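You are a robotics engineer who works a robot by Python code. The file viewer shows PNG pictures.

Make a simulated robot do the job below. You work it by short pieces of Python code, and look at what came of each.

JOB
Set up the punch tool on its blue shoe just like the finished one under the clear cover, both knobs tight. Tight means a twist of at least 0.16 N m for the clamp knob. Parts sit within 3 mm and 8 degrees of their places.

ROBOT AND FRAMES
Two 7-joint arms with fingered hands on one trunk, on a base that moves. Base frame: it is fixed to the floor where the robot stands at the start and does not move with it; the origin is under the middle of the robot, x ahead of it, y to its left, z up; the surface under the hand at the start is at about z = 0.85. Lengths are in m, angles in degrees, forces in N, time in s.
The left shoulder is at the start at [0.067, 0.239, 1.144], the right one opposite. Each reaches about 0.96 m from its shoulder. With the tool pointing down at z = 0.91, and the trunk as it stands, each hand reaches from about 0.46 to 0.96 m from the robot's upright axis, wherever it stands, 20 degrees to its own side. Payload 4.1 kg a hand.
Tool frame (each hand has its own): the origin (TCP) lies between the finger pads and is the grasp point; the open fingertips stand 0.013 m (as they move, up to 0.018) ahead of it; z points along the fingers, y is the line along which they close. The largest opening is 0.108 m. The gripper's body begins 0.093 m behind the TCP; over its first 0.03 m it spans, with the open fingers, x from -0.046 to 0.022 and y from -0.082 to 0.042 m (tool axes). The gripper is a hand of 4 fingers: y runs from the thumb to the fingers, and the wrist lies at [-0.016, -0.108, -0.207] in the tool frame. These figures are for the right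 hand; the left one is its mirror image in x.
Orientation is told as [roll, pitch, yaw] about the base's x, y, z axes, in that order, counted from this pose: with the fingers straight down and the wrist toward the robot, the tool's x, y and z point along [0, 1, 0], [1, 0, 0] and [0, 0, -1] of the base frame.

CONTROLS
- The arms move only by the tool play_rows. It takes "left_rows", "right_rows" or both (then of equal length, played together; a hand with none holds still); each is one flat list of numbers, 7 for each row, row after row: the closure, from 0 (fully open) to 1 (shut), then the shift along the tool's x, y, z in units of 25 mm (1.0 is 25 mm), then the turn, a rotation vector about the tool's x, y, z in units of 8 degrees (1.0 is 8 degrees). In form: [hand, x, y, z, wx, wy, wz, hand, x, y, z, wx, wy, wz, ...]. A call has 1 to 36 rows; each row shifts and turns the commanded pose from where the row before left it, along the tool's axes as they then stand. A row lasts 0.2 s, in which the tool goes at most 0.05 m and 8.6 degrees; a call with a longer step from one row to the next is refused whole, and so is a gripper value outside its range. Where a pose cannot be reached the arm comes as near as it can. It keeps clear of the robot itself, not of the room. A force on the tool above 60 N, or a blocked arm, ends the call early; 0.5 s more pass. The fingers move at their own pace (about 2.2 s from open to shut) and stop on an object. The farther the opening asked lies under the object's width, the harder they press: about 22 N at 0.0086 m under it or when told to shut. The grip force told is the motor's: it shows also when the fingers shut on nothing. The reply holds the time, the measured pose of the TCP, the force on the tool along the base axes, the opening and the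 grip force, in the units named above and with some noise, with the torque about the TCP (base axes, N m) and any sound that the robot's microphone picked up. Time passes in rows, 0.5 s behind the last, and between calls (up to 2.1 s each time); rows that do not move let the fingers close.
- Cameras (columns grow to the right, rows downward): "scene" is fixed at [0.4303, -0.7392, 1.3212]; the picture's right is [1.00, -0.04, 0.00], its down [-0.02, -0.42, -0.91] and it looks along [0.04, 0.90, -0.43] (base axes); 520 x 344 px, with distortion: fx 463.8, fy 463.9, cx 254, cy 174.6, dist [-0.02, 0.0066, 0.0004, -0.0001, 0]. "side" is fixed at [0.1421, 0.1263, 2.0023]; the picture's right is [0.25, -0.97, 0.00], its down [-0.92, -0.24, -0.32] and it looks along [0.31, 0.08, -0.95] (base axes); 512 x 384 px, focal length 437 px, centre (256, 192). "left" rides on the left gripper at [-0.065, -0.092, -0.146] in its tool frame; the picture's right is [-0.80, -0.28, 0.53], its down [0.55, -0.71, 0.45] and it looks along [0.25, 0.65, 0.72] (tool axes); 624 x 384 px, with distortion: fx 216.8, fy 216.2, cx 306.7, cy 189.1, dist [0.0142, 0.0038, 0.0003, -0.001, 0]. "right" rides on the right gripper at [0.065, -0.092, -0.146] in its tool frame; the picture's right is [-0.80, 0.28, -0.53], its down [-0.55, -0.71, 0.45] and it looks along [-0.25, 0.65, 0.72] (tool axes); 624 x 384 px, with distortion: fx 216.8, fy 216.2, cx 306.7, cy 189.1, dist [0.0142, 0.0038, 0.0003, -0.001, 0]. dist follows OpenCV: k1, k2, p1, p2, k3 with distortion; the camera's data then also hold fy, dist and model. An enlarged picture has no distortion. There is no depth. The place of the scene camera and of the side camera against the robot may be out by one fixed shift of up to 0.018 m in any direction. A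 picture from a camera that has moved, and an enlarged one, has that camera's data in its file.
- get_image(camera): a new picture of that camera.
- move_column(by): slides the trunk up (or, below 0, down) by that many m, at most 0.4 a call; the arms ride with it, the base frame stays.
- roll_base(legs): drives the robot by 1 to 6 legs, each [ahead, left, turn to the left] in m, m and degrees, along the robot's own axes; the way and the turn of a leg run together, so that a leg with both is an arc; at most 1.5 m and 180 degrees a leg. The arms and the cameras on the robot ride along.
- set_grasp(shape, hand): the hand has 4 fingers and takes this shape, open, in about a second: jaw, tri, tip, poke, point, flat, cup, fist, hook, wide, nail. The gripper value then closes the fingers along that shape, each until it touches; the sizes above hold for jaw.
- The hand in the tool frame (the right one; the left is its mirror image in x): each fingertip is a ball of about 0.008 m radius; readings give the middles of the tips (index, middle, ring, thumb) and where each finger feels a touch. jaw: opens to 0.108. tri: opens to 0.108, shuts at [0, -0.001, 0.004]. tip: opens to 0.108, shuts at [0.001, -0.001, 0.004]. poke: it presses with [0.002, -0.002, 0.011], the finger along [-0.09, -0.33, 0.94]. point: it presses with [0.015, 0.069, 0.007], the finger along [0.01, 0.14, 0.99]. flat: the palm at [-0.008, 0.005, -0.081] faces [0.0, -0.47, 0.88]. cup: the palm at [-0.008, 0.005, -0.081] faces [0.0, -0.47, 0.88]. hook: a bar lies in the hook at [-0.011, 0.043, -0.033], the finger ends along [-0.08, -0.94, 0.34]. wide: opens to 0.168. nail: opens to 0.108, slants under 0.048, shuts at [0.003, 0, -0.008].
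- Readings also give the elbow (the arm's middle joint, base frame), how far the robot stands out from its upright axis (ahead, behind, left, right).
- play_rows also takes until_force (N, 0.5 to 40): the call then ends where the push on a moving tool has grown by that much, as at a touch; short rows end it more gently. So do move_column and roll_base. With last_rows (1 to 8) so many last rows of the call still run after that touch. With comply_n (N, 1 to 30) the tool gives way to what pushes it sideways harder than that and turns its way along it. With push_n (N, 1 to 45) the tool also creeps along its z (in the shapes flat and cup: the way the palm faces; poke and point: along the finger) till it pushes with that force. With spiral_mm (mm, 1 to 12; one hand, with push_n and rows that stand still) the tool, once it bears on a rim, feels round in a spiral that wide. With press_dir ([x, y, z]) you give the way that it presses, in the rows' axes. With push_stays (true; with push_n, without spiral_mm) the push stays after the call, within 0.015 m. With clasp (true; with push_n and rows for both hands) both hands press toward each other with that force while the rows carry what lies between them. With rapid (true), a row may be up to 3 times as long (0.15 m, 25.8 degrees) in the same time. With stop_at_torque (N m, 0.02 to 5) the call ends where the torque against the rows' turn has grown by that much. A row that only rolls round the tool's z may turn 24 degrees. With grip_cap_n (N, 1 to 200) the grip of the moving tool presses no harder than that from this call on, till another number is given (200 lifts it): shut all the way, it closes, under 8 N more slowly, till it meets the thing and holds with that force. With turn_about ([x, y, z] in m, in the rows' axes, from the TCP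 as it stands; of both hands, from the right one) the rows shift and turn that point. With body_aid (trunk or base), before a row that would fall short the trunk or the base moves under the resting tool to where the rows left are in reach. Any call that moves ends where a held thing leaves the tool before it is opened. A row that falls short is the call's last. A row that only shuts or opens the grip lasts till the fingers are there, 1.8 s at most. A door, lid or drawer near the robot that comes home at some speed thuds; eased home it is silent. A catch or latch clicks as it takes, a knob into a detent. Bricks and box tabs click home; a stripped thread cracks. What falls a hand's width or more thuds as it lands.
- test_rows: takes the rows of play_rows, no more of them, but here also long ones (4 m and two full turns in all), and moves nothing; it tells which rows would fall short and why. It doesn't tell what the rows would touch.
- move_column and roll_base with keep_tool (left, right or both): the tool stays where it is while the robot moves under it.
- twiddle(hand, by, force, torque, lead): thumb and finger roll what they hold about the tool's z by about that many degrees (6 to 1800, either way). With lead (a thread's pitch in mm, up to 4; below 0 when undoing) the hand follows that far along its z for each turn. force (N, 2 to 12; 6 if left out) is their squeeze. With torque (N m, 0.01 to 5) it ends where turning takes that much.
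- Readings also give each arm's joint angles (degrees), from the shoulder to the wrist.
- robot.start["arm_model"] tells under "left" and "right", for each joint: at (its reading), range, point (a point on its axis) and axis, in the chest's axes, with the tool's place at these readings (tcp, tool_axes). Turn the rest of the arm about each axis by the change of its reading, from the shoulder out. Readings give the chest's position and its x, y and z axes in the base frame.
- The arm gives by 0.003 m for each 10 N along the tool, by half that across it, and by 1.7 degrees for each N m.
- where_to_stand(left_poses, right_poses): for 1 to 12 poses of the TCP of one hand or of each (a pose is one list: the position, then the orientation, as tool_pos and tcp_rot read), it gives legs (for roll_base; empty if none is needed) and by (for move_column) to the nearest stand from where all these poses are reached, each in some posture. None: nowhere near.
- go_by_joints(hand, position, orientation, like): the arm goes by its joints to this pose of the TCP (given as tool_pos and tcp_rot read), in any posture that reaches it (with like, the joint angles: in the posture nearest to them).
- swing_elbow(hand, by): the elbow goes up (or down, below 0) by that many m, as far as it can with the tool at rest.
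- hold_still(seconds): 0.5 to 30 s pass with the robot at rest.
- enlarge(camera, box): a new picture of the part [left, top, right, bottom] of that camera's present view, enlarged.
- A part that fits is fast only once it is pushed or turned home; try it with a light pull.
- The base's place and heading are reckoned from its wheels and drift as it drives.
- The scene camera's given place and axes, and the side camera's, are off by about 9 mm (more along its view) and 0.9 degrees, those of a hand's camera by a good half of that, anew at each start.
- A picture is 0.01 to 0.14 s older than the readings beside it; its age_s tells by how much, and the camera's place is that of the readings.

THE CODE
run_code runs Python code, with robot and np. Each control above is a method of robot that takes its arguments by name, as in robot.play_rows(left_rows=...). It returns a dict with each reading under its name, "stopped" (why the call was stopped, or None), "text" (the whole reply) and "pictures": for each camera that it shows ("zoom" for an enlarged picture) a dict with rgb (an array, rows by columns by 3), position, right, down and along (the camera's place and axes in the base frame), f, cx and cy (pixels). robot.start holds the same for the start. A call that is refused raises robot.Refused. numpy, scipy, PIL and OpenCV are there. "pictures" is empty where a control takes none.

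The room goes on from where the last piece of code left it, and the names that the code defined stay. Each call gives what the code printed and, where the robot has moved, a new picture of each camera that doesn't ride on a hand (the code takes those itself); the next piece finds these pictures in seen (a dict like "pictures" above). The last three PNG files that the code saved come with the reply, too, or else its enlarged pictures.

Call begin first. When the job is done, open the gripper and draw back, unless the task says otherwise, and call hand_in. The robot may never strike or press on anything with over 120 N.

Request:
begin()

```text
The code runs in /workdir/runs/start0.
clock: 0.0
left_tool_pos: [0.4345, 0.5159, 1.1156]
left_tcp_rot: [0.0, 0.1, 0.1]
left_contact_force: [-0.2, -0.2, 0.1]
left_ft_torque: [0.02, -0.03, 0.01]
left_gripper_width: 0.1078
left_gripper_force: 0.2
left_shape: jaw
left_fingertips: [[-0.0086, 0.0615, 0.0032], [0.0099, 0.0623, 0.0036], [0.028, 0.062, 0.0008], [0.0068, -0.0612, 0.0029]]
left_joint angles: [-8.0, 82.2, 45.8, 129.3, 87.5, -93.3, 31.9]
left_elbow: [0.0675, 0.6205, 1.1121]
right_tool_pos: [0.6045, 0.1124, 1.1653]
right_tcp_rot: [-0.1, 0.1, -0.1]
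right_contact_force: [-0.7, 0.1, -0.4]
right_ft_torque: [0.03, 0.01, 0.03]
right_gripper_width: 0.1075
right_gripper_force: 0.0
right_shape: jaw
right_fingertips: [[0.0094, 0.0603, 0.0046], [-0.0101, 0.0626, 0.0045], [-0.0282, 0.062, -0.0001], [-0.0068, -0.0609, 0.0018]]
right_joint angles: [109.4, 27.9, -64.3, 78.3, -106.8, 94.5, -108.3]
right_elbow: [0.4442, -0.2313, 1.3161]
trunk travel left (down, up): [-0.65, 0.29]
robot x, y, heading: [-0.0011, 0.0013, -0.1]
stands out: [0.686, 0.289, 0.697, 0.312]
chest position: [0.0038, 0.0026, 1.1439]
chest axes: [[1.0, 0.0, -0.0033], [0.0, 1.0, -0.0024], [0.0033, 0.0024, 1.0]]
at 0 s; pictures: scene, side
```

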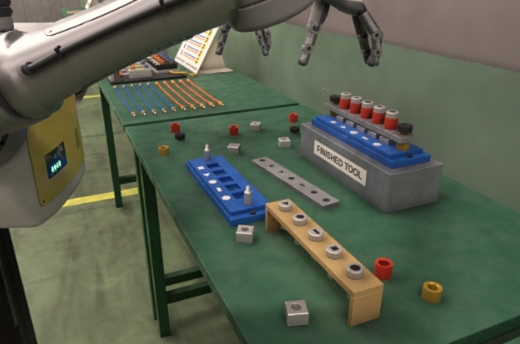

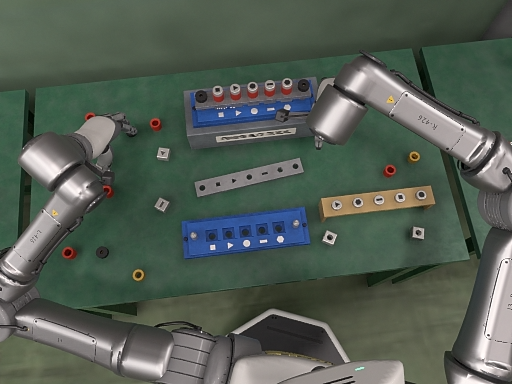

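```python
import json
from PIL import Image
print(robot.start.keys())
print(robot.start['arm_model'])
for k,v in robot.start['pictures'].items(): print(k,{a:b for a,b in v.items() if a!='rgb'})
def sv(p,name): Image.fromarray(p['rgb']).save(name)
r=robot.enlarge(camera='scene',box=[290,70,460,220]); sv(r['pictures']['zoom'],'a.png')
print({a:b for a,b in r['pictures']['zoom'].items() if a!='rgb'}, r['pictures']['zoom']['rgb'].shape)
r=robot.enlarge(camera='side',box=[175,65,335,160]); sv(r['pictures']['zoom'],'b.png')
r=robot.enlarge(camera='side',box=[170,150,330,270]); sv(r['pictures']['zoom'],'c.png')
```

```text
dict_keys(['stopped', 'text', 'clock', 'left_tool_pos', 'left_tcp_rot', 'left_contact_force', 'left_ft_torque', 'left_gripper_width', 'left_gripper_force', 'left_shape', 'left_fingertips', 'left_joint angles', 'left_elbow', 'right_tool_pos', 'right_tcp_rot', 'right_contact_force', 'right_ft_torque', 'right_gripper_width', 'right_gripper_force', 'right_shape', 'right_fingertips', 'right_joint angles', 'right_elbow', 'trunk travel left (down, up)', 'robot x, y, heading', 'stands out', 'chest position', 'chest axes', 'pictures', 'arm_model'])
{'left': {'at': [-8.03, 82.24, 45.84, 129.34, 87.48, -93.28, 31.93], 'range': [[-66.0, 170.0], [-23.0, 147.0], [-147.0, 147.0], [2.0, 144.0], [-164.0, 164.0], [-115.0, 115.0], [-172.0, 172.0]], 'point': [[0.0663, 0.1629, 0.0009], [0.0632, 0.2365, 0.0013], [0.0565, 0.3502, -0.0135], [0.0654, 0.6195, -0.0287], [0.1471, 0.5901, 0.0393], [0.318, 0.5263, 0.1855], [0.3513, 0.5265, 0.1417]], 'axis': [[0.001, -0.9546, -0.2978], [0.9906, 0.0416, -0.13], [0.0585, -0.9899, 0.1288], [0.6247, -0.0644, -0.7782], [-0.6393, 0.5302, -0.557], [-0.4206, -0.8475, -0.3239], [-0.6061, -0.0031, 0.7954]], 'slides': [False, False, False, False, False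, False, False], 'tcp': [0.4273, 0.511, -0.021], 'tool_axes': [[0.0, 1.0, 0.0039], [1.0, 0.0, 0.0054], [0.0054, 0.0039, -1.0]]}, 'right': {'at': [109.44, 27.95, -64.31, 78.33, -106.8, 94.54, -108.28], 'range': [[-66.0, 170.0], [-23.0, 147.0], [-147.0, 147.0], [2.0, 144.0], [-164.0, 164.0], [-115.0, 115.0], [-172.0, 172.0]], 'point': [[0.0663, -0.1684, 0.0001], [0.0867, -0.2335, 0.0277], [0.1929, -0.243, 0.0703], [0.4414, -0.2341, 0.1753], [0.491, -0.143, 0.2126], [0.4869, 0.0898, 0.2326], [0.5202, 0.09, 0.1889]], 'axis': [[-0.001, -0.956, 0.2932], [0.3357, -0.2765, -0.9005], [0.9252, -0.0826, 0.3703], [-0.3792, -0.1659, 0.9103], [0.2006, 0.9457, 0.2559], [-0.7552, 0.3157, -0.5745], [0.6062, 0.0029, -0.7953]], 'slides': [False, False, False, False, False, False, False], 'tcp': [0.5962, 0.1068, 0.0263], 'tool_axes': [[0.0, 1.0, 0.0037], [1.0, 0.0, 0.0055], [0.0055, 0.0037, -1.0]]}}
scene {'position': array([ 0.4303, -0.7392,  1.3212]), 'right': array([ 0.999, -0.044,  0.   ]), 'down': array([-0.0187, -0.4248, -0.9051]), 'along': array([ 0.0398,  0.9042, -0.4252]), 'f': 463.8, 'cx': 254.0, 'cy': 174.6, 'fy': 463.9, 'dist': array([-0.02  ,  0.0066,  0.0004, -0.0001,  0.    ]), 'model': 'radial', 'age_s': 0.083}
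right {'position': array([0.5113, 0.1786, 1.3117]), 'right': array([ 0.2845, -0.7971,  0.5326]), 'down': array([-0.7064, -0.5499, -0.4457]), 'along': array([ 0.6482, -0.2494, -0.7195]), 'f': 216.8, 'cx': 306.7, 'cy': 189.1, 'fy': 216.2, 'dist': array([ 0.0142,  0.0038,  0.0003, -0.001 ,  0.    ]), 'model': 'radial', 'age_s': 0.037}
left {'position': array([0.3429, 0.449 , 1.263 ]), 'right': array([-0.284 , -0.7979, -0.5318]), 'down': array([-0.7059,  0.5493, -0.4473]), 'along': array([ 0.6489,  0.2483, -0.7192]), 'f': 216.8, 'cx': 306.7, 'cy': 189.1, 'fy': 216.2, 'dist': array([ 0.0142,  0.0038,  0.0003, -0.001 ,  0.    ]), 'model': 'radial', 'age_s': 0.018}
side {'position': array([0.1421, 0.1263, 2.0023]), 'right': array([ 0.2533, -0.9674,  0.    ]), 'down': array([-0.9157, -0.2397, -0.3225]), 'along': array([ 0.312 ,  0.0817, -0.9466]), 'f': 437.0, 'cx': 256.0, 'cy': 192.0, 'age_s': 0.072}
{'position': array([ 0.4303, -0.7392,  1.3212]), 'right': array([ 0.999, -0.044,  0.   ]), 'down': array([-0.0187, -0.4248, -0.9051]), 'along': array([ 0.0398,  0.9042, -0.4252]), 'f': 1067.6, 'cx': -19.8, 'cy': 241.8, 'age_s': 0.083} (347, 520, 3)
at 0 s; pictures: a.png, b.png, c.png
```

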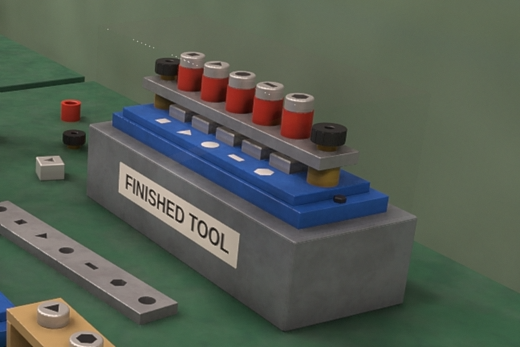

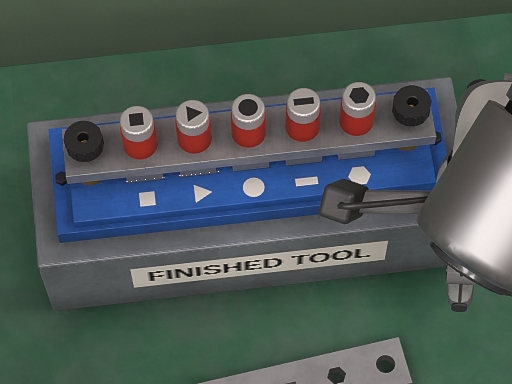

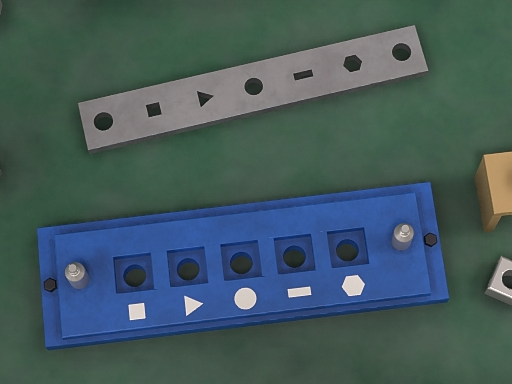

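```python
r=robot.enlarge(camera='side',box=[310,135,450,255]); sv(r['pictures']['zoom'],'a.png')
r=robot.enlarge(camera='side',box=[50,100,190,205]); sv(r['pictures']['zoom'],'b.png')
r=robot.enlarge(camera='side',box=[50,185,190,290]); sv(r['pictures']['zoom'],'c.png')
```

```text
at 0 s; pictures: a.png, b.png, c.png
```

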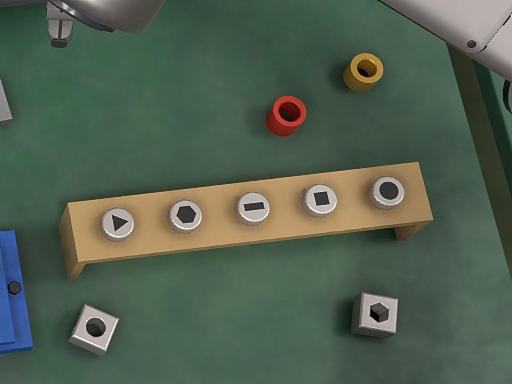

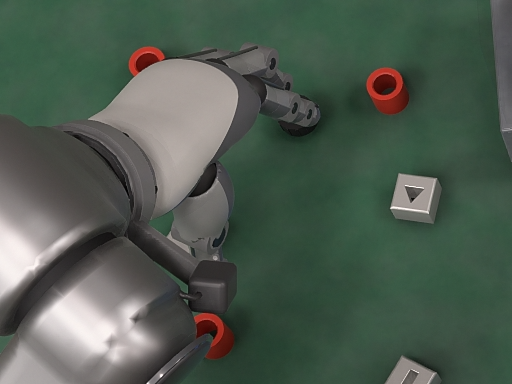

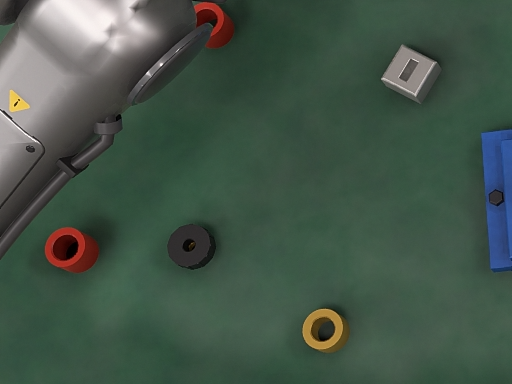

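```python
r=robot.enlarge(camera='scene',box=[250,190,460,335]); sv(r['pictures']['zoom'],'a.png')
r=robot.enlarge(camera='scene',box=[150,100,310,206]); sv(r['pictures']['zoom'],'b.png')
r=robot.enlarge(camera='scene',box=[175,140,335,250]); sv(r['pictures']['zoom'],'c.png')
```

```text
at 0 s; pictures: a.png, b.png, c.png
```

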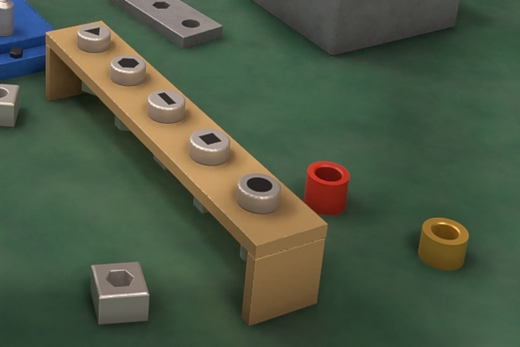

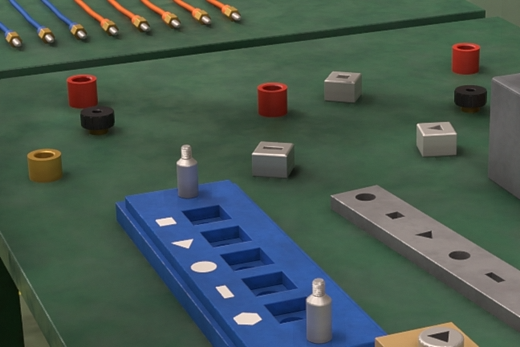

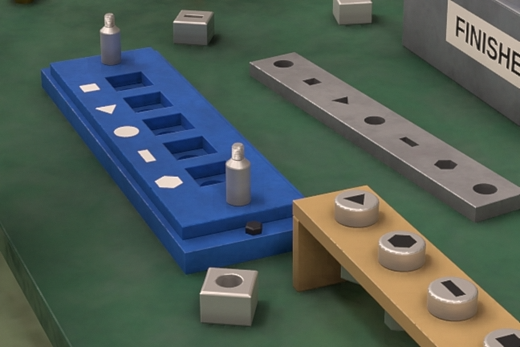

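```python
r=robot.get_image(camera='left'); sv(r['pictures']['left'],'a.png')
r=robot.get_image(camera='right'); sv(r['pictures']['right'],'b.png')
print(r['text'])
```

```text
taken
at 0 s; pictures: a.png, b.png
```

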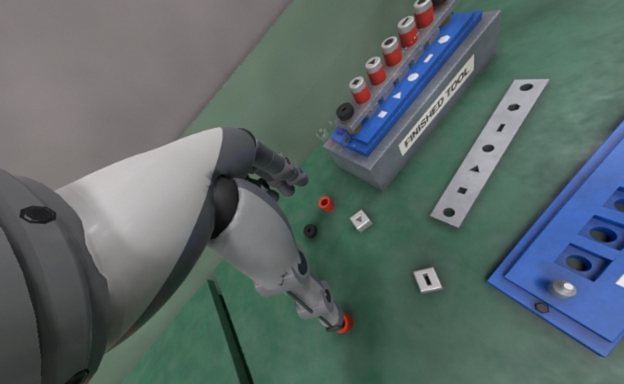

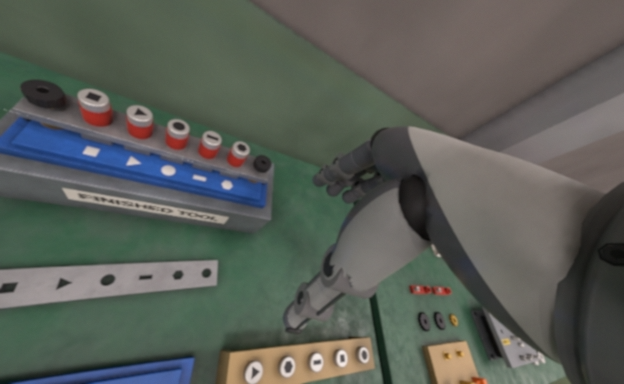

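```python
import time, cv2
from scipy.spatial.transform import Rotation as Rot
from scipy.optimize import least_squares
np.set_printoptions(precision=4,suppress=True,linewidth=150)
R0=np.array([[0,1,0],[1,0,0],[0,0,-1.]]).T
def rpy2R(rpy): return Rot.from_euler('xyz',rpy,degrees=True).as_matrix()@R0
def R2rpy(R): return Rot.from_matrix(R@R0.T).as_euler('xyz',degrees=True)
def ray(c,u,v):
    fy=c.get('fy',c['f'])
    if 'dist' in c:
        K=np.array([[c['f'],0,c['cx']],[0,fy,c['cy']],[0,0,1.]])
        x,y=cv2.undistortPoints(np.array([[[u,v]]],float),K,np.array(c['dist']))[0,0]
    else: x,y=(u-c['cx'])/c['f'],(v-c['cy'])/fy
    d=x*np.array(c['right'])+y*np.array(c['down'])+np.array(c['along'])
    return np.array(c['position']),d/np.linalg.norm(d)
def hit(c,u,v,z):
    o,d=ray(c,u,v); return o+d*(z-o[2])/d[2]
def proj(c,P):
    P=np.atleast_2d(P)-np.array(c['position'])
    X=np.stack([P@c['right'],P@c['down'],P@c['along']],1)
    x,y=X[:,0]/X[:,2],X[:,1]/X[:,2]
    if 'dist' in c:
        k1,k2,p1,p2,k3=c['dist']; r2=x*x+y*y; s=1+k1*r2+k2*r2**2+k3*r2**3
        x,y=x*s+2*p1*x*y+p2*(r2+2*x*x), y*s+p1*(r2+2*y*y)+2*p2*x*y
    return np.stack([c['cx']+c['f']*x,c['cy']+c.get('fy',c['f'])*y],1)
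def tri(rays):
    A=np.zeros((3,3));b=np.zeros(3)
    for o,d in rays:
        M=np.eye(3)-np.outer(d,d);A+=M;b+=M@o
    P=np.linalg.solve(A,b)
    return P,[np.linalg.norm(np.cross(P-o,d)) for o,d in rays]
S0=robot.start['pictures']['side'];C0=robot.start['pictures']['scene']
pts={'die_hex':((418.3,232.6),(298,302)),'die_circ':((329.3,237.5),(245.3,229.3)),'gold R':((414.5,156.4),(432,285.5)),'red R':((389.4,169.4),(384,262)),
'postL':((192.8,234),(207.5,145)),'postR':((296.3,222.5),(248,185)),'p_tri':((337,204.8),(287,202.5)),'p_circ':((421.5,194.5),(354.5,266.5)),'die_tri':((163.5,153),(284,138.7)),'die_slot':((161.8,204),(233.8,145.5)),'goldL':((139,274),(163.6,147.5))}
for k,(a,b) in pts.items():
    print(k,tri([ray(S0,*a),ray(C0,*b)]))
```

```text
die_hex (array([ 0.5147, -0.2202,  0.8739]), [np.float64(0.0015906123700925557), np.float64(0.001590612370092665)])
die_circ (array([0.4456, 0.0033, 0.8588]), [np.float64(0.0011385232300799714), np.float64(0.0011385232300801062)])
gold R (array([ 0.7306, -0.1815,  0.8659]), [np.float64(0.0020646703851861558), np.float64(0.002064670385186461)])
red R (array([ 0.6737, -0.1193,  0.8666]), [np.float64(0.0015301564334892228), np.float64(0.001530156433489187)])
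postL (array([0.3581, 0.3525, 0.8917]), [np.float64(0.00317046439289872), np.float64(0.003170464392898769)])
postR (array([0.4526, 0.0991, 0.9032]), [np.float64(0.002578808638627593), np.float64(0.0025788086386276453)])
p_tri (array([0.5225, 0.007 , 0.9119]), [np.float64(0.0014763612251990892), np.float64(0.0014763612251992046)])
p_circ (array([ 0.6001, -0.2001,  0.9195]), [np.float64(0.0016324314298851918), np.float64(0.0016324314298852855)])
die_tri (array([0.5719, 0.5148, 0.8443]), [np.float64(0.000608897908085435), np.float64(0.0006088979080858085)])
die_slot (array([0.4255, 0.4708, 0.8428]), [np.float64(0.0015404163184334668), np.float64(0.0015404163184334757)])
goldL (array([0.2287, 0.4681, 0.8412]), [np.float64(0.00328758390512051), np.float64(0.003287583905120529)])
at 0 s; pictures: none, as the robot has not moved
```

```python
rough={'red1':(155.7,122.5),'red2':(90,117),'red3':(107,189.5),'red4':(68,252),'knobA':(102,252),'knobB':(131,131),'goldL':(139,274),'d_tri':(163.5,153),'d_slot':(161.8,204),'postL':(192.8,234),'postR':(296.3,222.5),'d_hex':(418.3,232.6),'d_circ':(329.3,237.5),'goldR':(414.5,156.4),'redR':(389.4,169.4),'plate':(249,177)}
RP={k:hit(S0,*v,0.865) for k,v in rough.items()}
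for k,v in RP.items(): print(k,v)
L=[]
for i in range(6):
    r=robot.hold_still(seconds=0.5)
    L.append(list(r['left_tool_pos'])+list(r['left_tcp_rot'])+list(r['right_tool_pos'])+list(r['right_tcp_rot']))
print(np.array(L)); print(r['text'])
def P6(p,yaw,z=None): return [float(p[0]),float(p[1]),float(p[2] if z is None else z),0,0,float(yaw)]
lp=[P6(RP['red2'],30),P6(RP['red4'],60),P6(RP['goldL'],60),P6(RP['postL'],20,0.88),P6(RP['postL'],20,0.97),P6(RP['postR'],20,0.9),P6(RP['d_tri'],-70),P6(RP['d_slot'],80),P6(RP['plate'],25),P6([0.4,0.22,0.88],20)]
rp=[P6(RP['goldR'],0),P6(RP['d_hex'],10),P6(RP['d_circ'],0),P6(RP['postL'],20,0.97),P6(RP['postR'],20,0.88)]
print(robot.where_to_stand(left_poses=lp,right_poses=rp))
```

```text
red1 [0.6496 0.5606 0.865 ]
red2 [0.618 0.752 0.865]
red3 [0.42   0.6234 0.865 ]
red4 [0.2308 0.66   0.865 ]
knobA [0.2534 0.5736 0.865 ]
knobB [0.6055 0.6206 0.865 ]
goldL [0.2238 0.4603 0.865 ]
d_tri [0.5635 0.5078 0.865 ]
d_slot [0.4186 0.4639 0.865 ]
postL [0.3601 0.3573 0.865 ]
postR [0.4607 0.0978 0.865 ]
d_hex [ 0.5159 -0.2229  0.865 ]
d_circ [0.4428 0.0039 0.865 ]
goldR [ 0.7334 -0.1822  0.865 ]
redR [ 0.6762 -0.1198  0.865 ]
plate [0.5547 0.2545 0.865 ]
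[[ 0.4347  0.5161  1.1152 -0.1     0.1     0.1     0.6047  0.1128  1.1652 -0.1     0.1    -0.1   ]
 [ 0.4347  0.5161  1.1154 -0.1     0.1     0.1     0.6047  0.1128  1.1653 -0.1     0.1    -0.1   ]
 [ 0.4347  0.5161  1.1154 -0.1     0.1     0.1     0.6047  0.1127  1.1653 -0.1     0.1    -0.1   ]
 [ 0.4347  0.5161  1.1154 -0.1     0.1     0.1     0.6047  0.1127  1.1653 -0.1     0.1    -0.1   ]
 [ 0.4347  0.5161  1.1154 -0.1     0.1     0.1     0.6047  0.1127  1.1653 -0.1     0.1    -0.1   ]
 [ 0.4347  0.5161  1.1154 -0.1     0.1     0.1     0.6047  0.1127  1.1653 -0.1     0.1    -0.1   ]]
clock: 3.1
left_tool_pos: [0.4347, 0.5161, 1.1154]
left_tcp_rot: [-0.1, 0.1, 0.1]
left_contact_force: [-0.4, 0.5, -0.3]
left_mean force: [-0.3, -0.16, 0.18]
left_ft_torque: [0.01, -0.01, -0.01]
left_gripper_width: 0.1078
left_gripper_force: 0.1
left_shape: jaw
left_fingertips: [[-0.0086, 0.0615, 0.0032], [0.0099, 0.0623, 0.0036], [0.028, 0.062, 0.0008], [0.0068, -0.0612, 0.0029]]
left_joint angles: [-8.0, 82.3, 45.8, 129.3, 87.5, -93.2, 31.9]
left_elbow: [0.0675, 0.6205, 1.1121]
right_tool_pos: [0.6047, 0.1127, 1.1653]
right_tcp_rot: [-0.1, 0.1, -0.1]
right_contact_force: [0.6, 0.5, 0.6]
right_mean force: [-0.11, 0.12, 0.04]
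right_ft_torque: [0.0, 0.01, 0.01]
right_gripper_width: 0.1075
right_gripper_force: 0.1
right_shape: jaw
right_fingertips: [[0.0094, 0.0603, 0.0046], [-0.0101, 0.0626, 0.0045], [-0.0282, 0.062, -0.0001], [-0.0068, -0.0609, 0.0018]]
right_joint angles: [109.5, 27.9, -64.3, 78.2, -106.8, 94.6, -108.4]
right_elbow: [0.4465, -0.2316, 1.3168]
trunk travel left (down, up): [-0.65, 0.29]
robot x, y, heading: [-0.0011, 0.0013, -0.1]
stands out: [0.686, 0.289, 0.697, 0.312]
chest position: [0.0038, 0.0026, 1.1439]
chest axes: [[1.0, 0.0, -0.0033], [0.0, 1.0, -0.0024], [0.0033, 0.0024, 1.0]]
{'stopped': None, 'text': 'legs: [[0.075, 0.15, 0.0], [0.0, 0.0, 15.0]]\nby: -0.3', 'legs': [[0.075, 0.15, 0.0], [0.0, 0.0, 15.0]], 'by': -0.3, 'pictures': {}}
at 3 s; pictures: scene, side
```

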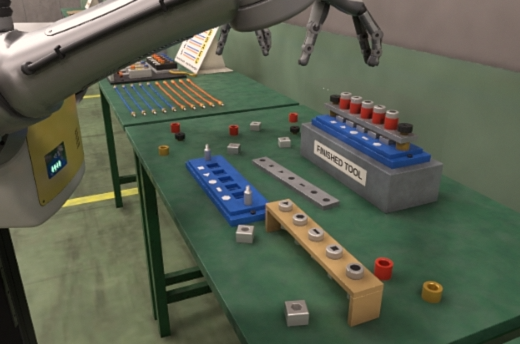

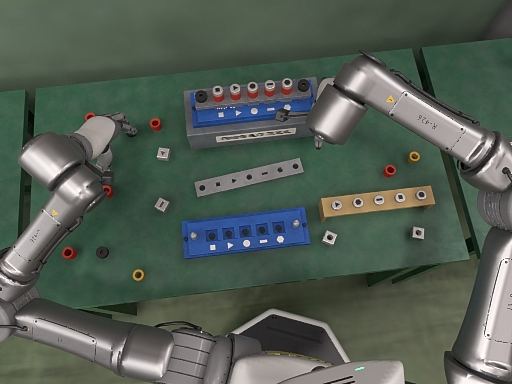

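```python
AM=robot.start['arm_model']
def rotv(a,t):
    a=np.asarray(a);K=np.array([[0,-a[2],a[1]],[a[2],0,-a[0]],[-a[1],a[0],0]])
    return np.eye(3)+np.sin(t)*K+(1-np.cos(t))*K@K
AMn={h:dict(at=np.array(AM[h]['at']),rng=np.array(AM[h]['range']),pt=np.array(AM[h]['point']),ax=np.array([np.array(a)/np.linalg.norm(a) for a in AM[h]['axis']]),tcp=np.array(AM[h]['tcp']),R=Rot.from_matrix(np.array(AM[h]['tool_axes']).T).as_matrix()) for h in ('left','right')}
def fk(h,q):
    m=AMn[h];R=np.eye(3);t=np.zeros(3);pts=[];axs=[]
    for i in range(7):
        pts.append(R@m['pt'][i]+t);axs.append(R@m['ax'][i])
        Ri=rotv(m['ax'][i],np.radians(q[i]-m['at'][i]));ti=m['pt'][i]-Ri@m['pt'][i]
        t=R@ti+t;R=R@Ri
    return R@m['tcp']+t,R@m['R'],np.array(pts),np.array(axs)
def ik(h,p,R,q0,it=60,center=0.0):
    m=AMn[h];q=np.array(q0,float);mid=m['rng'].mean(1);hw=(m['rng'][:,1]-m['rng'][:,0])/2
    for k in range(it):
        pp,RR,pts,axs=fk(h,q)
        e=np.r_[p-pp,0.3*Rot.from_matrix(R@RR.T).as_rotvec()]
        J=np.vstack([np.cross(axs,pp-pts).T,0.3*axs.T])
        Ji=J.T@np.linalg.inv(J@J.T+1e-4*np.eye(6))
        dq=Ji@e
        if center and k<it-8:
            g=-((q-mid)/hw)**5*center
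            dq+=(np.eye(7)-Ji@J)@g
        s=np.abs(dq).max()
        if s>0.3: dq*=0.3/s
        q=np.clip(q+np.degrees(dq),m['rng'][:,0]+2,m['rng'][:,1]-2)
        if not center and np.linalg.norm(e)<1e-4: break
    pp,RR,pts,axs=fk(h,q)
    e=np.linalg.norm(np.r_[p-pp,0.3*Rot.from_matrix(R@RR.T).as_rotvec()])
    return q,e,pts
def margin(h,q):
    m=AMn[h];return np.minimum(q-m['rng'][:,0],m['rng'][:,1]-q).min()
seeds={'left':[[20,40,0,90,0,-30,0],[-8,82,46,129,87,-93,32],[60,60,60,90,60,-60,0]],'right':[[20,40,0,90,0,30,0],[-8,82,-46,129,-87,93,-32],[60,60,-60,90,-60,60,0]]}
def best(h,pose,base,dz):
    Rb=rotv([0,0,1],np.radians(base[2]));c=np.array([base[0],base[1],1.144+dz])
    p=Rb.T@(np.array(pose[:3])-c);R=Rb.T@rpy2R(pose[3:])
    out=None
    for s in seeds[h]:
        q,e,pts=ik(h,p,R,s,40,0.3)
        if e<0.002:
            mg=margin(h,q)
            if out is None or mg>out[0]: out=(mg,q,pts[3,2]+c[2])
    return out
t=time.time()
for base in [(0,0,0),(-0.06,0.05,15)]:
  for dz in (0.0,0.15,0.27):
    print(base,dz)
    for h,ps in (('left',lp),('right',rp)):
        o=[best(h,p,base,dz) for p in ps]
        print('  ',h,[None if a is None else int(a[0]) for a in o])
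print(time.time()-t)
```

```text
(0, 0, 0) 0.0
   left [57, 7, None, None, None, None, 38, 7, 9, None]
   right [50, 17, 20, 14, 30]
(0, 0, 0) 0.15
   left [53, 22, 2, 2, None, 15, 45, 17, 25, 9]
   right [40, 19, 23, 4, 23]
(0, 0, 0) 0.27
   left [None, 38, 22, 21, 7, 26, 47, 24, 40, 26]
   right [37, 37, 26, None, 25]
(-0.06, 0.05, 15) 0.0
   left [49, 8, None, None, None, 21, 36, 14, 27, 3]
   right [41, 22, 11, 36, 20]
(-0.06, 0.05, 15) 0.15
   left [18, 25, 11, 17, 5, 16, 41, 15, 31, 20]
   right [45, 20, 21, 27, 23]
(-0.06, 0.05, 15) 0.27
   left [None, 40, 29, 33, 21, 27, None, 21, 38, 33]
   right [46, 37, 32, 20, 33]
4.46989369392395
at 3 s; pictures: none, as the robot has not moved
```

```python
for base in [(-0.12,0.08,15),(-0.12,0.08,25),(-0.1,0.12,10),(-0.15,0.1,20)]:
  for dz in (0.05,0.15,0.25):
    print(base,dz)
    for h,ps in (('left',lp),('right',rp)):
        o=[best(h,p,base,dz) for p in ps]
        print('  ',h,[None if a is None else int(a[0]) for a in o])
for p in lp: print(best('left',p,(-0.12,0.08,15),0.2))
for p in rp: print(best('right',p,(-0.12,0.08,15),0.2))
```

```text
(-0.12, 0.08, 15) 0.05
   left [None, 13, 7, 9, 3, 25, 35, 14, 31, 19]
   right [42, 37, 20, 41, 29]
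(-0.12, 0.08, 15) 0.15
   left [None, 27, 19, 23, 10, 22, None, 14, 36, 20]
   right [52, 30, 25, 35, 27]
(-0.12, 0.08, 15) 0.25
   left [None, 40, 28, 36, 25, 26, None, 19, 32, 31]
   right [44, 44, 33, 29, 36]
(-0.12, 0.08, 25) 0.05
   left [None, 18, 7, 17, 11, 28, None, 15, 35, 24]
   right [41, 33, 12, 42, 20]
(-0.12, 0.08, 25) 0.15
   left [None, 29, 19, 28, 18, 22, None, 14, 28, 24]
   right [50, 27, 19, 41, 22]
(-0.12, 0.08, 25) 0.25
   left [None, 41, 28, 41, 29, 16, None, 19, 20, 33]
   right [53, 40, 33, 33, 36]
(-0.1, 0.12, 10) 0.05
   left [54, 9, 4, 5, None, 22, 42, 12, 26, 14]
   right [44, 36, 18, 40, 26]
(-0.1, 0.12, 10) 0.15
   left [38, 21, 13, 21, 6, 18, 46, 12, 30, 18]
   right [54, 34, 23, 33, 26]
(-0.1, 0.12, 10) 0.25
   left [None, 33, 27, 33, 22, 25, 18, 18, 35, 26]
   right [43, 45, 34, 27, 37]
(-0.15, 0.1, 20) 0.05
   left [None, 17, 7, 18, 13, 29, None, 15, 36, 24]
   right [45, 36, 20, 45, 28]
(-0.15, 0.1, 20) 0.15
   left [None, 28, 18, 29, 19, 23, None, 14, 29, 24]
   right [56, 36, 25, 41, 28]
(-0.15, 0.1, 20) 0.25
   left [None, 39, 26, 40, 30, 17, None, 19, 20, 33]
   right [36, 47, 34, 32, 39]
None
(np.float64(34.61502538642685), array([ -1.03  ,  11.615 ,   7.29  , 108.3317, -11.4372, -80.0797,  39.5489]), np.float64(0.9706585653710537))
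(np.float64(25.158798431636924), array([-10.2237,   2.6738, -18.712 , 118.8412, -31.9157, -88.8412,  55.7556]), np.float64(0.9629079366667561))
(np.float64(31.937573946832075), array([  7.19  ,  11.3935, -32.5501, 111.5895, -10.4751, -83.0624,  41.1308]), np.float64(0.9729804822696941))
(np.float64(16.709971884592136), array([ 12.3906,   7.0482, -27.6629, 121.1648,  -9.7518, -98.29  ,  34.1127]), np.float64(0.9782760369192454))
(np.float64(25.588433615070045), array([ 53.5162,   7.1602, -81.1707,  88.1478,  15.788 , -89.4116,  98.2139]), np.float64(1.1183007280409396))
None
(np.float64(17.476579928914795), array([ 21.8974,  -5.5234,  -9.2644,  79.5716, -37.1442, -93.9437,  76.9244]), np.float64(1.0016934933786532))
(np.float64(36.926701158585935), array([ 49.3462,  13.9267, -68.7986,  72.47  ,  14.1777, -73.0524,  84.1325]), np.float64(1.1096416650085168))
(np.float64(25.99371523304165), array([ 16.4763,   2.9937, -47.0059, 100.0337, -16.6223, -87.578 ,  55.741 ]), np.float64(0.9829408104907473))
(np.float64(49.84257201537387), array([ 34.0287,  26.8426,  -6.7108,  57.1072,  17.5001, -55.1411,  18.9627]), np.float64(1.0832665835582682))
(np.float64(37.02781162600651), array([ -1.4718,  43.8923, -13.0264, 106.9722,  24.4712, -59.3995,  30.0275]), np.float64(1.0618112797243477))
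(np.float64(31.934705978120434), array([  1.6528,   9.7481, -23.4883, 112.0653, -14.144 , -81.3025,  40.0174]), np.float64(0.9654018810299952))
(np.float64(32.277897090269704), array([  96.6664,    9.2779, -103.1286,   86.6419, -124.7386,   64.9872,  -71.7488]), np.float64(1.378820781412405))
(np.float64(35.67834224806505), array([ 12.2564,  14.5161, -33.5106, 108.3217,  -1.7732, -79.0691,  35.4307]), np.float64(0.9831958231550096))
at 3 s; pictures: none, as the robot has not moved
```

```python
r=robot.move_column(by=0.18)
r=robot.roll_base(legs=[[-0.10,0,0],[0,0.12,0],[0,0,10]])
print(r['text'])
```

```text
clock: 9.2
left_tool_pos: [0.2419, 0.7035, 1.2968]
left_tcp_rot: [-0.1, 0.0, 9.9]
left_contact_force: [0.1, -0.1, 0.5]
left_ft_torque: [0.02, 0.0, 0.01]
left_gripper_width: 0.1075
left_gripper_force: 0.2
left_shape: jaw
left_fingertips: [[-0.0086, 0.0615, 0.0032], [0.0099, 0.0623, 0.0036], [0.028, 0.062, 0.0008], [0.0068, -0.0612, 0.0029]]
left_joint angles: [-7.9, 82.4, 45.9, 129.3, 87.7, -93.4, 32.0]
left_elbow: [-0.1368, 0.746, 1.2953]
right_tool_pos: [0.4781, 0.3344, 1.3456]
right_tcp_rot: [-0.1, 0.1, 9.9]
right_contact_force: [0.0, -0.1, 0.5]
right_ft_torque: [0.01, 0.03, 0.03]
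right_gripper_width: 0.1075
right_gripper_force: 0.1
right_shape: jaw
right_fingertips: [[0.0094, 0.0603, 0.0046], [-0.0101, 0.0626, 0.0045], [-0.0282, 0.062, -0.0001], [-0.0068, -0.0609, 0.0018]]
right_joint angles: [109.6, 28.1, -64.4, 78.3, -106.5, 94.5, -108.4]
right_elbow: [0.3796, -0.0299, 1.4984]
trunk travel left (down, up): [-0.829, 0.111]
robot x, y, heading: [-0.1001, 0.1188, 9.9]
stands out: [0.686, 0.289, 0.698, 0.312]
chest position: [-0.0956, 0.1249, 1.3217]
chest axes: [[0.9852, 0.1712, -0.0031], [-0.1712, 0.9852, -0.0023], [0.0027, 0.0028, 1.0]]
at 9 s; pictures: scene, side
```

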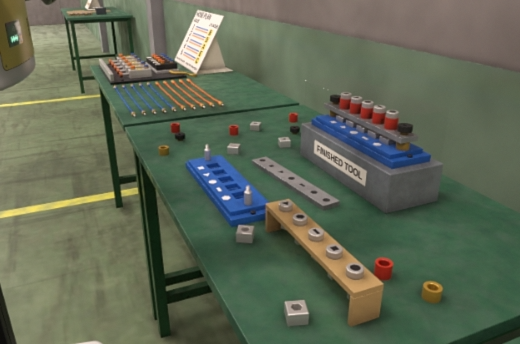

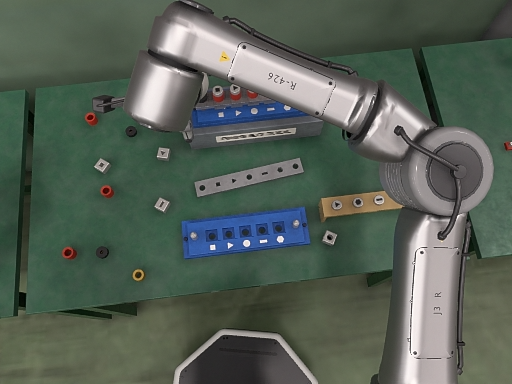

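```python
ST={'r':r}
def upd(r):
    if 'left_tool_pos' in r: ST['r']=r
    return r
def pose(h,r=None):
    r=r or ST['r']; return np.array(r[h+'_tool_pos'],float),rpy2R(r[h+'_tcp_rot'])
def brief(h,r=None):
    r=r or ST['r']
    print(h,'t',r['clock'],'pos',np.array(r[h+'_tool_pos']),'rot',r[h+'_tcp_rot'],'F',r.get(h+'_mean force',r[h+'_contact_force']),'T',r[h+'_ft_torque'],'w',r[h+'_gripper_width'],'g',r[h+'_gripper_force'],'q',r[h+'_joint angles'],'STOP:' if r['stopped'] else '',r['stopped'] or '')
    known=('clock','left_','right_','trunk travel','robot x','stands out','chest ')
    ex=[l for l in r['text'].split('\n') if not l.startswith(known)]
    ex+=[l for l in r['text'].split('\n') if l.startswith(h+'_') and ('touch' in l)]
    if ex: print('   ',ex)
o=best('right',[0.5,-0.25,1.17,0,0,0],(-0.1,0.119,9.9),0.18);print(o)
r=upd(robot.go_by_joints(hand='right',position=[0.5,-0.25,1.17],orientation=[0,0,0],like=[20,40,-20,90,20,-70,30]));brief('right')
o=best('left',[0.3,0.78,1.17,0,0,40],(-0.1,0.119,9.9),0.18);print(o)
r=upd(robot.go_by_joints(hand='left',position=[0.3,0.78,1.17],orientation=[0,0,40],like=[20,40,-20,90,20,-70,30]));brief('left')
print(r['text'])
```

```text
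(np.float64(32.06218528691727), array([  58.3741,  105.6118,  -60.5946,  110.663 ,  -98.5853,   51.5026, -139.9378]), np.float64(1.4395279576306836))
right t 14.1 pos [ 0.5002 -0.2498  1.1695] rot [0.1, 0.2, 0.3] F [0.3, 0.6, -0.4] T [0.02, 0.0, -0.01] w 0.1076 g 0.1 q [8.7, 76.8, 5.1, 130.8, 59.9, -85.0, 49.6]  
(np.float64(23.262830078537135), array([-13.6636,  94.1894,  12.2312, 120.7372,  60.6118, -68.7349,  64.8665]), np.float64(1.3564336812436102))
left t 16.2 pos [0.2993 0.7806 1.1692] rot [0.0, -0.1, 40.2] F [0.4, -0.4, 0.4] T [0.02, 0.0, 0.0] w 0.1075 g 0.1 q [-1.4, 75.8, 15.8, 122.8, 54.0, -88.8, 54.5]  
clock: 16.2
left_tool_pos: [0.2993, 0.7806, 1.1692]
left_tcp_rot: [0.0, -0.1, 40.2]
left_contact_force: [0.4, -0.4, 0.4]
left_ft_torque: [0.02, 0.0, 0.0]
left_gripper_width: 0.1075
left_gripper_force: 0.1
left_shape: jaw
left_fingertips: [[-0.0086, 0.0615, 0.0032], [0.0099, 0.0623, 0.0036], [0.028, 0.062, 0.0008], [0.0068, -0.0612, 0.0029]]
left_joint angles: [-1.4, 75.8, 15.8, 122.8, 54.0, -88.8, 54.5]
left_elbow: [-0.1068, 0.7405, 1.2399]
right_tool_pos: [0.5002, -0.2498, 1.1697]
right_tcp_rot: [0.1, 0.2, 0.3]
right_contact_force: [0.9, 0.2, 0.1]
right_ft_torque: [-0.02, 0.02, 0.0]
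right_gripper_width: 0.1076
right_gripper_force: 0.0
right_shape: jaw
right_fingertips: [[0.0094, 0.0603, 0.0046], [-0.0101, 0.0626, 0.0045], [-0.0282, 0.062, -0.0001], [-0.0068, -0.0609, 0.0018]]
right_joint angles: [8.4, 76.5, 5.0, 130.9, 59.5, -84.8, 49.6]
right_elbow: [0.1385, -0.4577, 1.2441]
trunk travel left (down, up): [-0.829, 0.111]
robot x, y, heading: [-0.1, 0.1187, 9.8]
stands out: [0.606, 0.289, 0.691, 0.69]
chest position: [-0.0961, 0.1214, 1.3235]
chest axes: [[0.9853, 0.171, -0.0022], [-0.171, 0.9853, -0.0002], [0.0021, 0.0006, 1.0]]
at 16 s; pictures: scene, side
```

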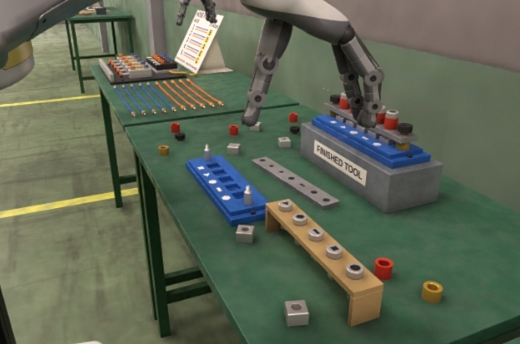

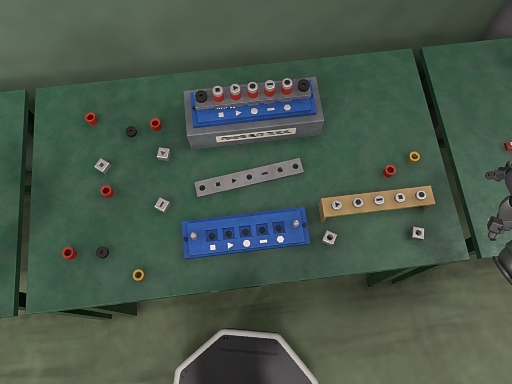

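```python
def zoom(cam,box):
    return robot.enlarge(camera=cam,box=[float(b) for b in box])['pictures']['zoom']
def mosaic(cam,box,S=6):
    base={'side':S0,'scene':C0}[cam]
    W,H=base['rgb'].shape[1],base['rgb'].shape[0]
    tw,th=W/S,H/S
    f=base['f']*S;cx=(base['cx']-box[0])*S;cy=(base['cy']-box[1])*S
    ow,oh=int((box[2]-box[0])*S),int((box[3]-box[1])*S)
    acc=np.zeros((oh,ow,3),np.float32);wt=np.zeros((oh,ow),np.float32)
    nx=int(np.ceil((box[2]-box[0]-tw)/(tw-6)))+1;ny=int(np.ceil((box[3]-box[1]-th)/(th-6)))+1
    for y in np.linspace(box[1],box[3]-th,ny):
        for x in np.linspace(box[0],box[2]-tw,nx):
            z=zoom(cam,[x,y,x+tw,y+th]);s=f/z['f']
            M=np.array([[s,0,cx-s*z['cx']],[0,s,cy-s*z['cy']]])
            im=z['rgb'].astype(np.float32);m=np.zeros(im.shape[:2],np.float32);m[3:-3,3:-3]=1
            mm=cv2.warpAffine(m,M,(ow,oh));acc+=cv2.warpAffine(im,M,(ow,oh))*mm[...,None];wt+=mm
    out={k:z[k] for k in('position','right','down','along')};out.update(f=f,cx=cx,cy=cy,rgb=(acc/np.maximum(wt,1e-6)[...,None]).clip(0,255).astype(np.uint8),cam=cam)
    return out
t=time.time()
MS=mosaic('side',[55,70,445,290]);MC=mosaic('scene',[150,80,455,335]);print(time.time()-t)
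Image.fromarray(MS['rgb']).resize((1560,880)).save('a.png');Image.fromarray(MC['rgb']).resize((1220,1020)).save('b.png')
```

```text
139.60933661460876
at 16 s; pictures: a.png, b.png
```

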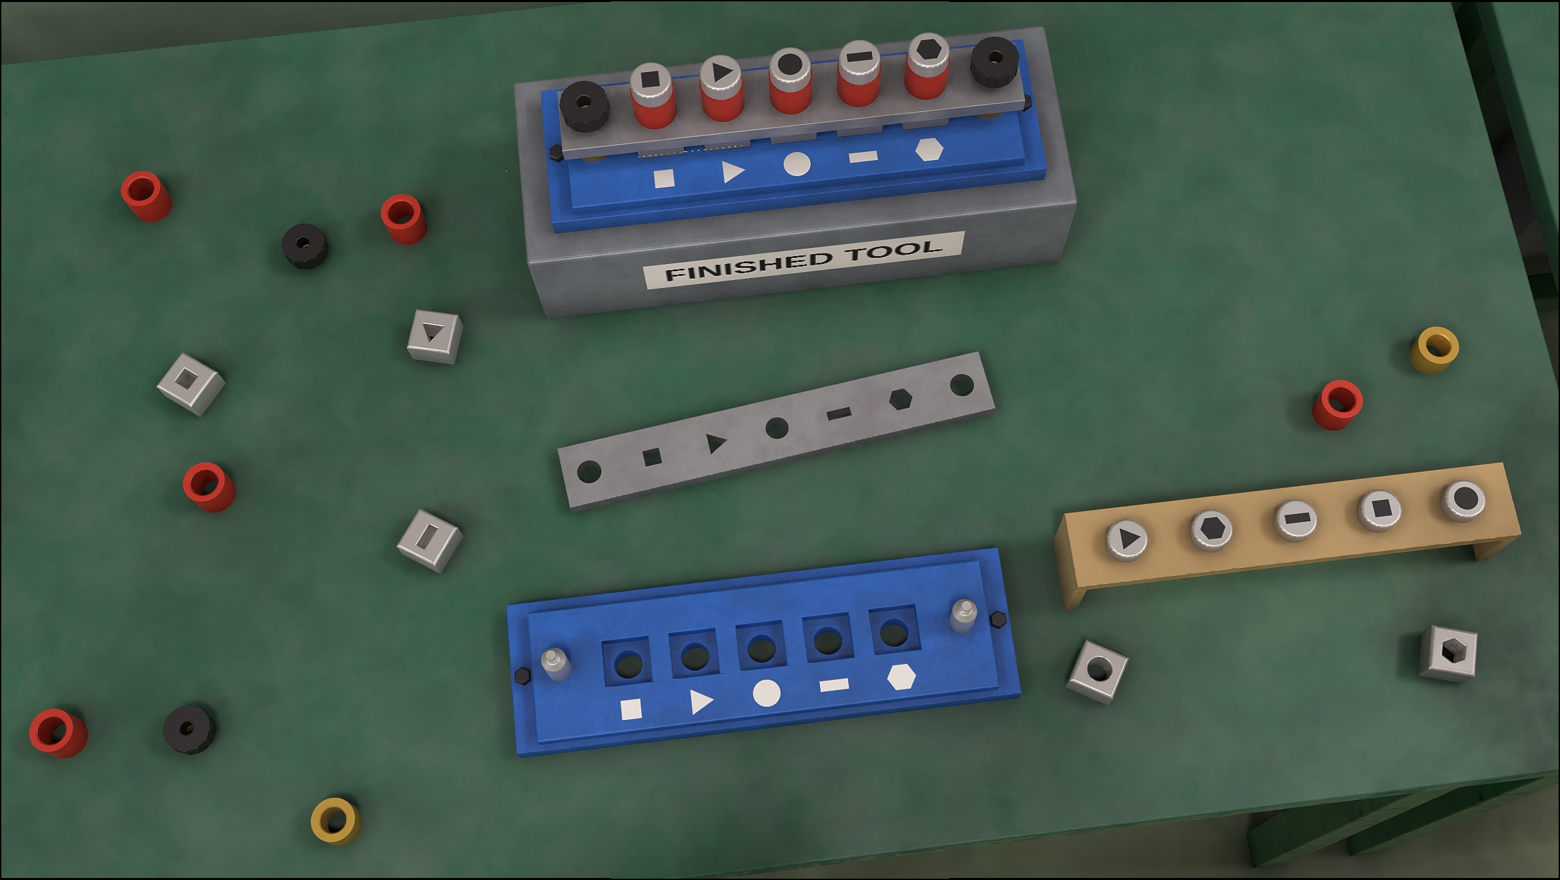

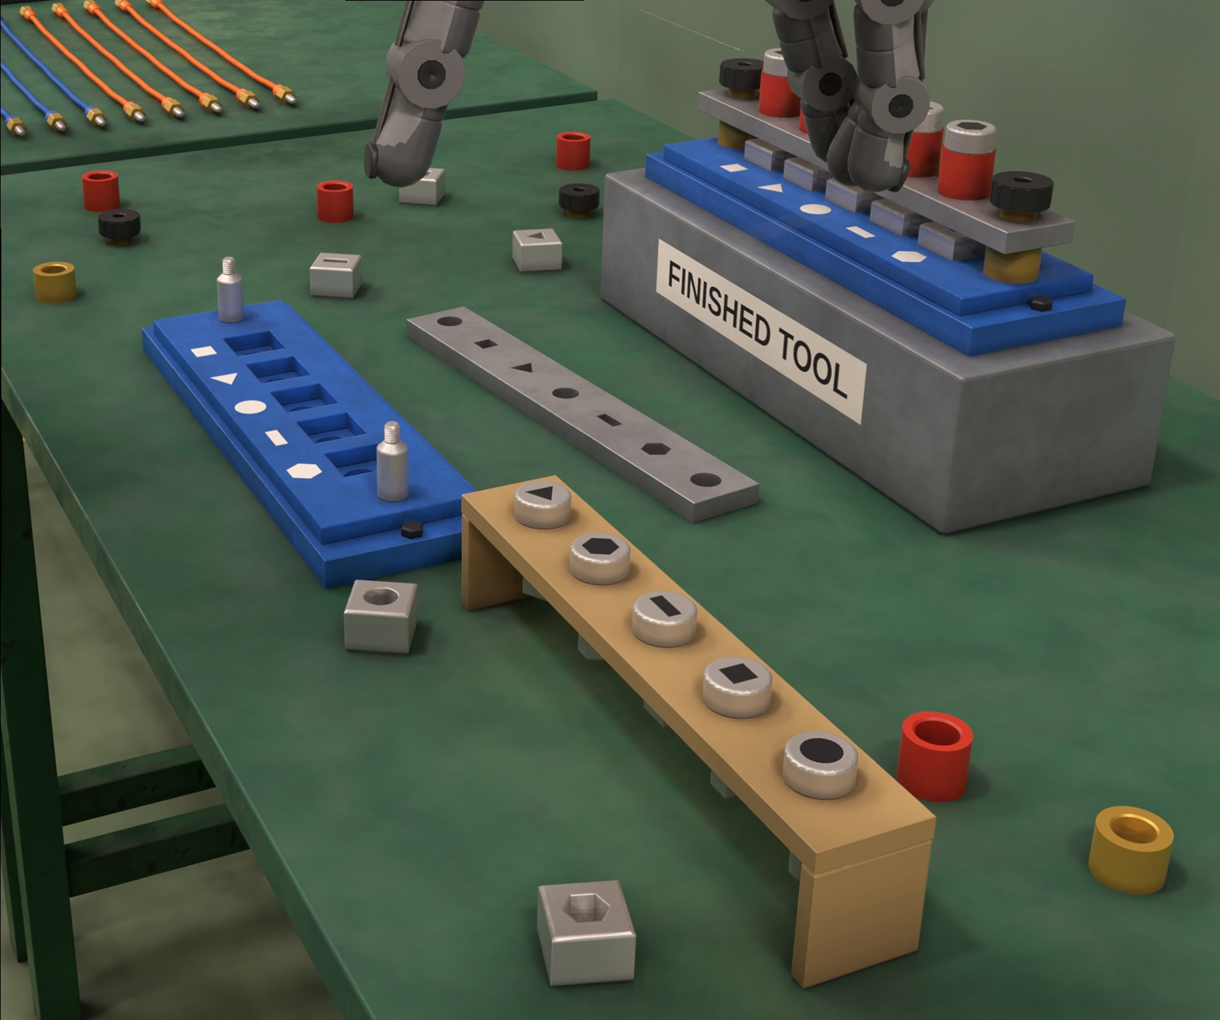

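```python
GR={'left':0.0,'right':0.0}
def mkrows(p0,R0_,p1,R1,g,step=0.03,astep=7.0,nmin=1):
    rv=Rot.from_matrix(R0_.T@R1).as_rotvec()
    n=max(nmin,int(np.ceil(np.linalg.norm(p1-p0)/step)),int(np.ceil(np.degrees(np.linalg.norm(rv))/astep)))
    rows=[];R=R0_.copy();dR=Rot.from_rotvec(rv/n).as_matrix()
    for i in range(n):
        d=R.T@((p1-p0)/n)
        rows.append([g]+list(d/0.025)+list(np.degrees(rv/n)/8));R=R@dR
    return rows
def flat(rows): return [float(x) for r_ in rows for x in r_]
def play(h,rows,**kw):
    for i in range(0,len(rows),36):
        r=upd(robot.play_rows(**{h+'_rows':flat(rows[i:i+36])},**kw))
        GR[h]=rows[min(i+35,len(rows)-1)][0]
        if r['stopped']: break
    return r
def asR(o): 
    o=np.array(o,float)
    return rpy2R([0,0,float(o)]) if o.ndim==0 else (rpy2R(o) if o.ndim==1 else o)
def path(h,wps,g=None,step=0.03,astep=7.0):
    p,R=pose(h);g=GR[h] if g is None else g;rows=[]
    for pp,o in wps:
        R1=R if o is None else asR(o);pp=np.array(pp,float)
        rows+=mkrows(p,R,pp,R1,g,step,astep);p,R=pp,R1
    return rows,p,R
def perr(h,p,R):
    pm,Rm=pose(h);return p-pm,np.degrees(Rot.from_matrix(R@Rm.T).as_rotvec())
def go(h,pos,o=None,g=None,via=(),step=0.03,astep=7.0,fine=0,test=True,quiet=False,**kw):
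    rows,p,R=path(h,list(via)+[(pos,o)],g,step,astep)
    if test and len(rows)<=36:
        tr=robot.test_rows(**{h+'_rows':flat(rows)})
        ST['tr']=tr
        if not testok(tr): print('TEST:',tr['text']); raise RuntimeError('unreachable')
    r=play(h,rows,**kw)
    for i in range(fine):
        if r['stopped']: break
        e,a=perr(h,p,R)
        if np.linalg.norm(e)<0.0003 and np.linalg.norm(a)<0.25: break
        rows,_,_=path(h,[(p,R)],g);r=play(h,rows+[[rows[-1][0]]+[0]*6],**kw)
    if not quiet or r['stopped']: brief(h)
    return r
rows,_,_=path('right',[([0.42,0.0,1.08],10)])
print(robot.test_rows(right_rows=flat(rows)))
rows,_,_=path('right',[([1.02,0.0,1.08],10)])
print(robot.test_rows(right_rows=flat(rows)))
```

```text
{'stopped': None, 'text': 'right hand would fall short: row 7, 8, 9, 10 (row 7: joint 4, 6 at its end (1 is at the shoulder); short by 0.019 m and 1.0 degrees; another posture of the arm reaches the last pose; with body_aid the robot looks for a place from which the rows are in reach)\nright fingertips at the last pose, as now bent (base frame): [[0.48, 0.019, 1.076], [0.484, 0.001, 1.076], [0.487, -0.017, 1.08], [0.362, -0.017, 1.078]]', 'right hand would fall short': 'row 7, 8, 9, 10 (row 7: joint 4, 6 at its end (1 is at the shoulder); short by 0.019 m and 1.0 degrees; another posture of the arm reaches the last pose; with body_aid the robot looks for a place from which the rows are in reach)', 'right fingertips at the last pose, as now bent (base frame)': [[0.48, 0.019, 1.076], [0.484, 0.001, 1.076], [0.487, -0.017, 1.08], [0.362, -0.017, 1.078]], 'pictures': {}}
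{'stopped': None, 'text': 'right hand would fall short: row 15, 16, 17, 18, 19, 20 (row 15: the arm is stretched; short by 0.029 m and 0.0 degrees; no clear posture reaches the last pose from here; it does with the base 0.3 m ahead and 0.0 to the left; with body_aid the robot looks for a place from which the rows are in reach)\nright fingertips at the last pose, as now bent (base frame): [[1.08, 0.017, 1.078], [1.084, -0.002, 1.078], [1.087, -0.02, 1.082], [0.963, -0.02, 1.079]]', 'right hand would fall short': 'row 15, 16, 17, 18, 19, 20 (row 15: the arm is stretched; short by 0.029 m and 0.0 degrees; no clear posture reaches the last pose from here; it does with the base 0.3 m ahead and 0.0 to the left; with body_aid the robot looks for a place from which the rows are in reach)', 'right fingertips at the last pose, as now bent (base frame)': [[1.08, 0.017, 1.078], [1.084, -0.002, 1.078], [1.087, -0.02, 1.082], [0.963, -0.02, 1.079]], 'pictures': {}}
at 16 s; pictures: scene, side
```

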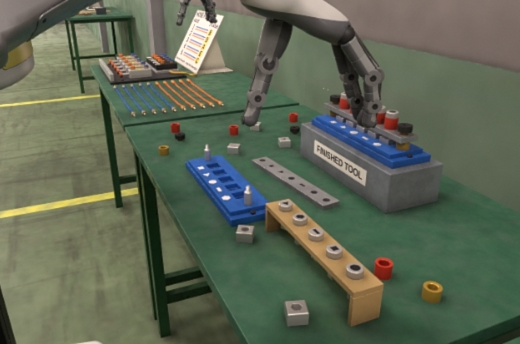

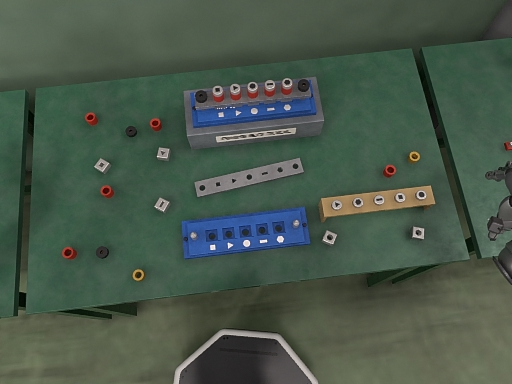

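```python
def testok(tr): return 'would fall short' not in tr['text']
def tst(h,wps):
    rows,_,_=path(h,wps,step=0.045,astep=8)
    if len(rows)>36: rows,_,_=path(h,wps,step=0.12,astep=20)
    tr=robot.test_rows(**{h+'_rows':flat(rows)}); return tr['text'].split('\n')[0]
r=upd(robot.move_column(by=0.08));brief('right');print(r['chest position'])
vp=[([0.46,-0.05,1.03],[0,0,10]),([0.45,0.1,1.0],[0,0,20]),([0.44,0.2,1.0],[0,0,20]),([0.48,0.15,1.02],[0,0,60]),([0.45,0.1,1.02],[0,0,-15]),([0.45,0.15,1.03],[15,0,20]),([0.45,0.15,1.03],[0,15,20]),([0.52,0.15,1.03],[0,-15,20]),([0.55,0.1,1.05],[0,0,90])]
for v in vp: print(v,tst('right',[vp[0],v]))
```

```text
right t 17.8 pos [ 0.4992 -0.2495  1.249 ] rot [0.1, 0.2, 0.3] F [-0.5, 1.2, 0.7] T [-0.03, 0.0, -0.03] w 0.1076 g 0.0 q [8.3, 77.1, 5.1, 130.8, 59.9, -84.6, 49.8]  
[-0.0943, 0.1217, 1.3999]
([0.46, -0.05, 1.03], [0, 0, 10]) every row is in reach
([0.45, 0.1, 1.0], [0, 0, 20]) every row is in reach
([0.44, 0.2, 1.0], [0, 0, 20]) every row is in reach
([0.48, 0.15, 1.02], [0, 0, 60]) every row is in reach
([0.45, 0.1, 1.02], [0, 0, -15]) every row is in reach
([0.45, 0.15, 1.03], [15, 0, 20]) every row is in reach
([0.45, 0.15, 1.03], [0, 15, 20]) every row is in reach
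([0.52, 0.15, 1.03], [0, -15, 20]) every row is in reach
([0.55, 0.1, 1.05], [0, 0, 90]) every row is in reach
at 18 s; pictures: scene, side
```

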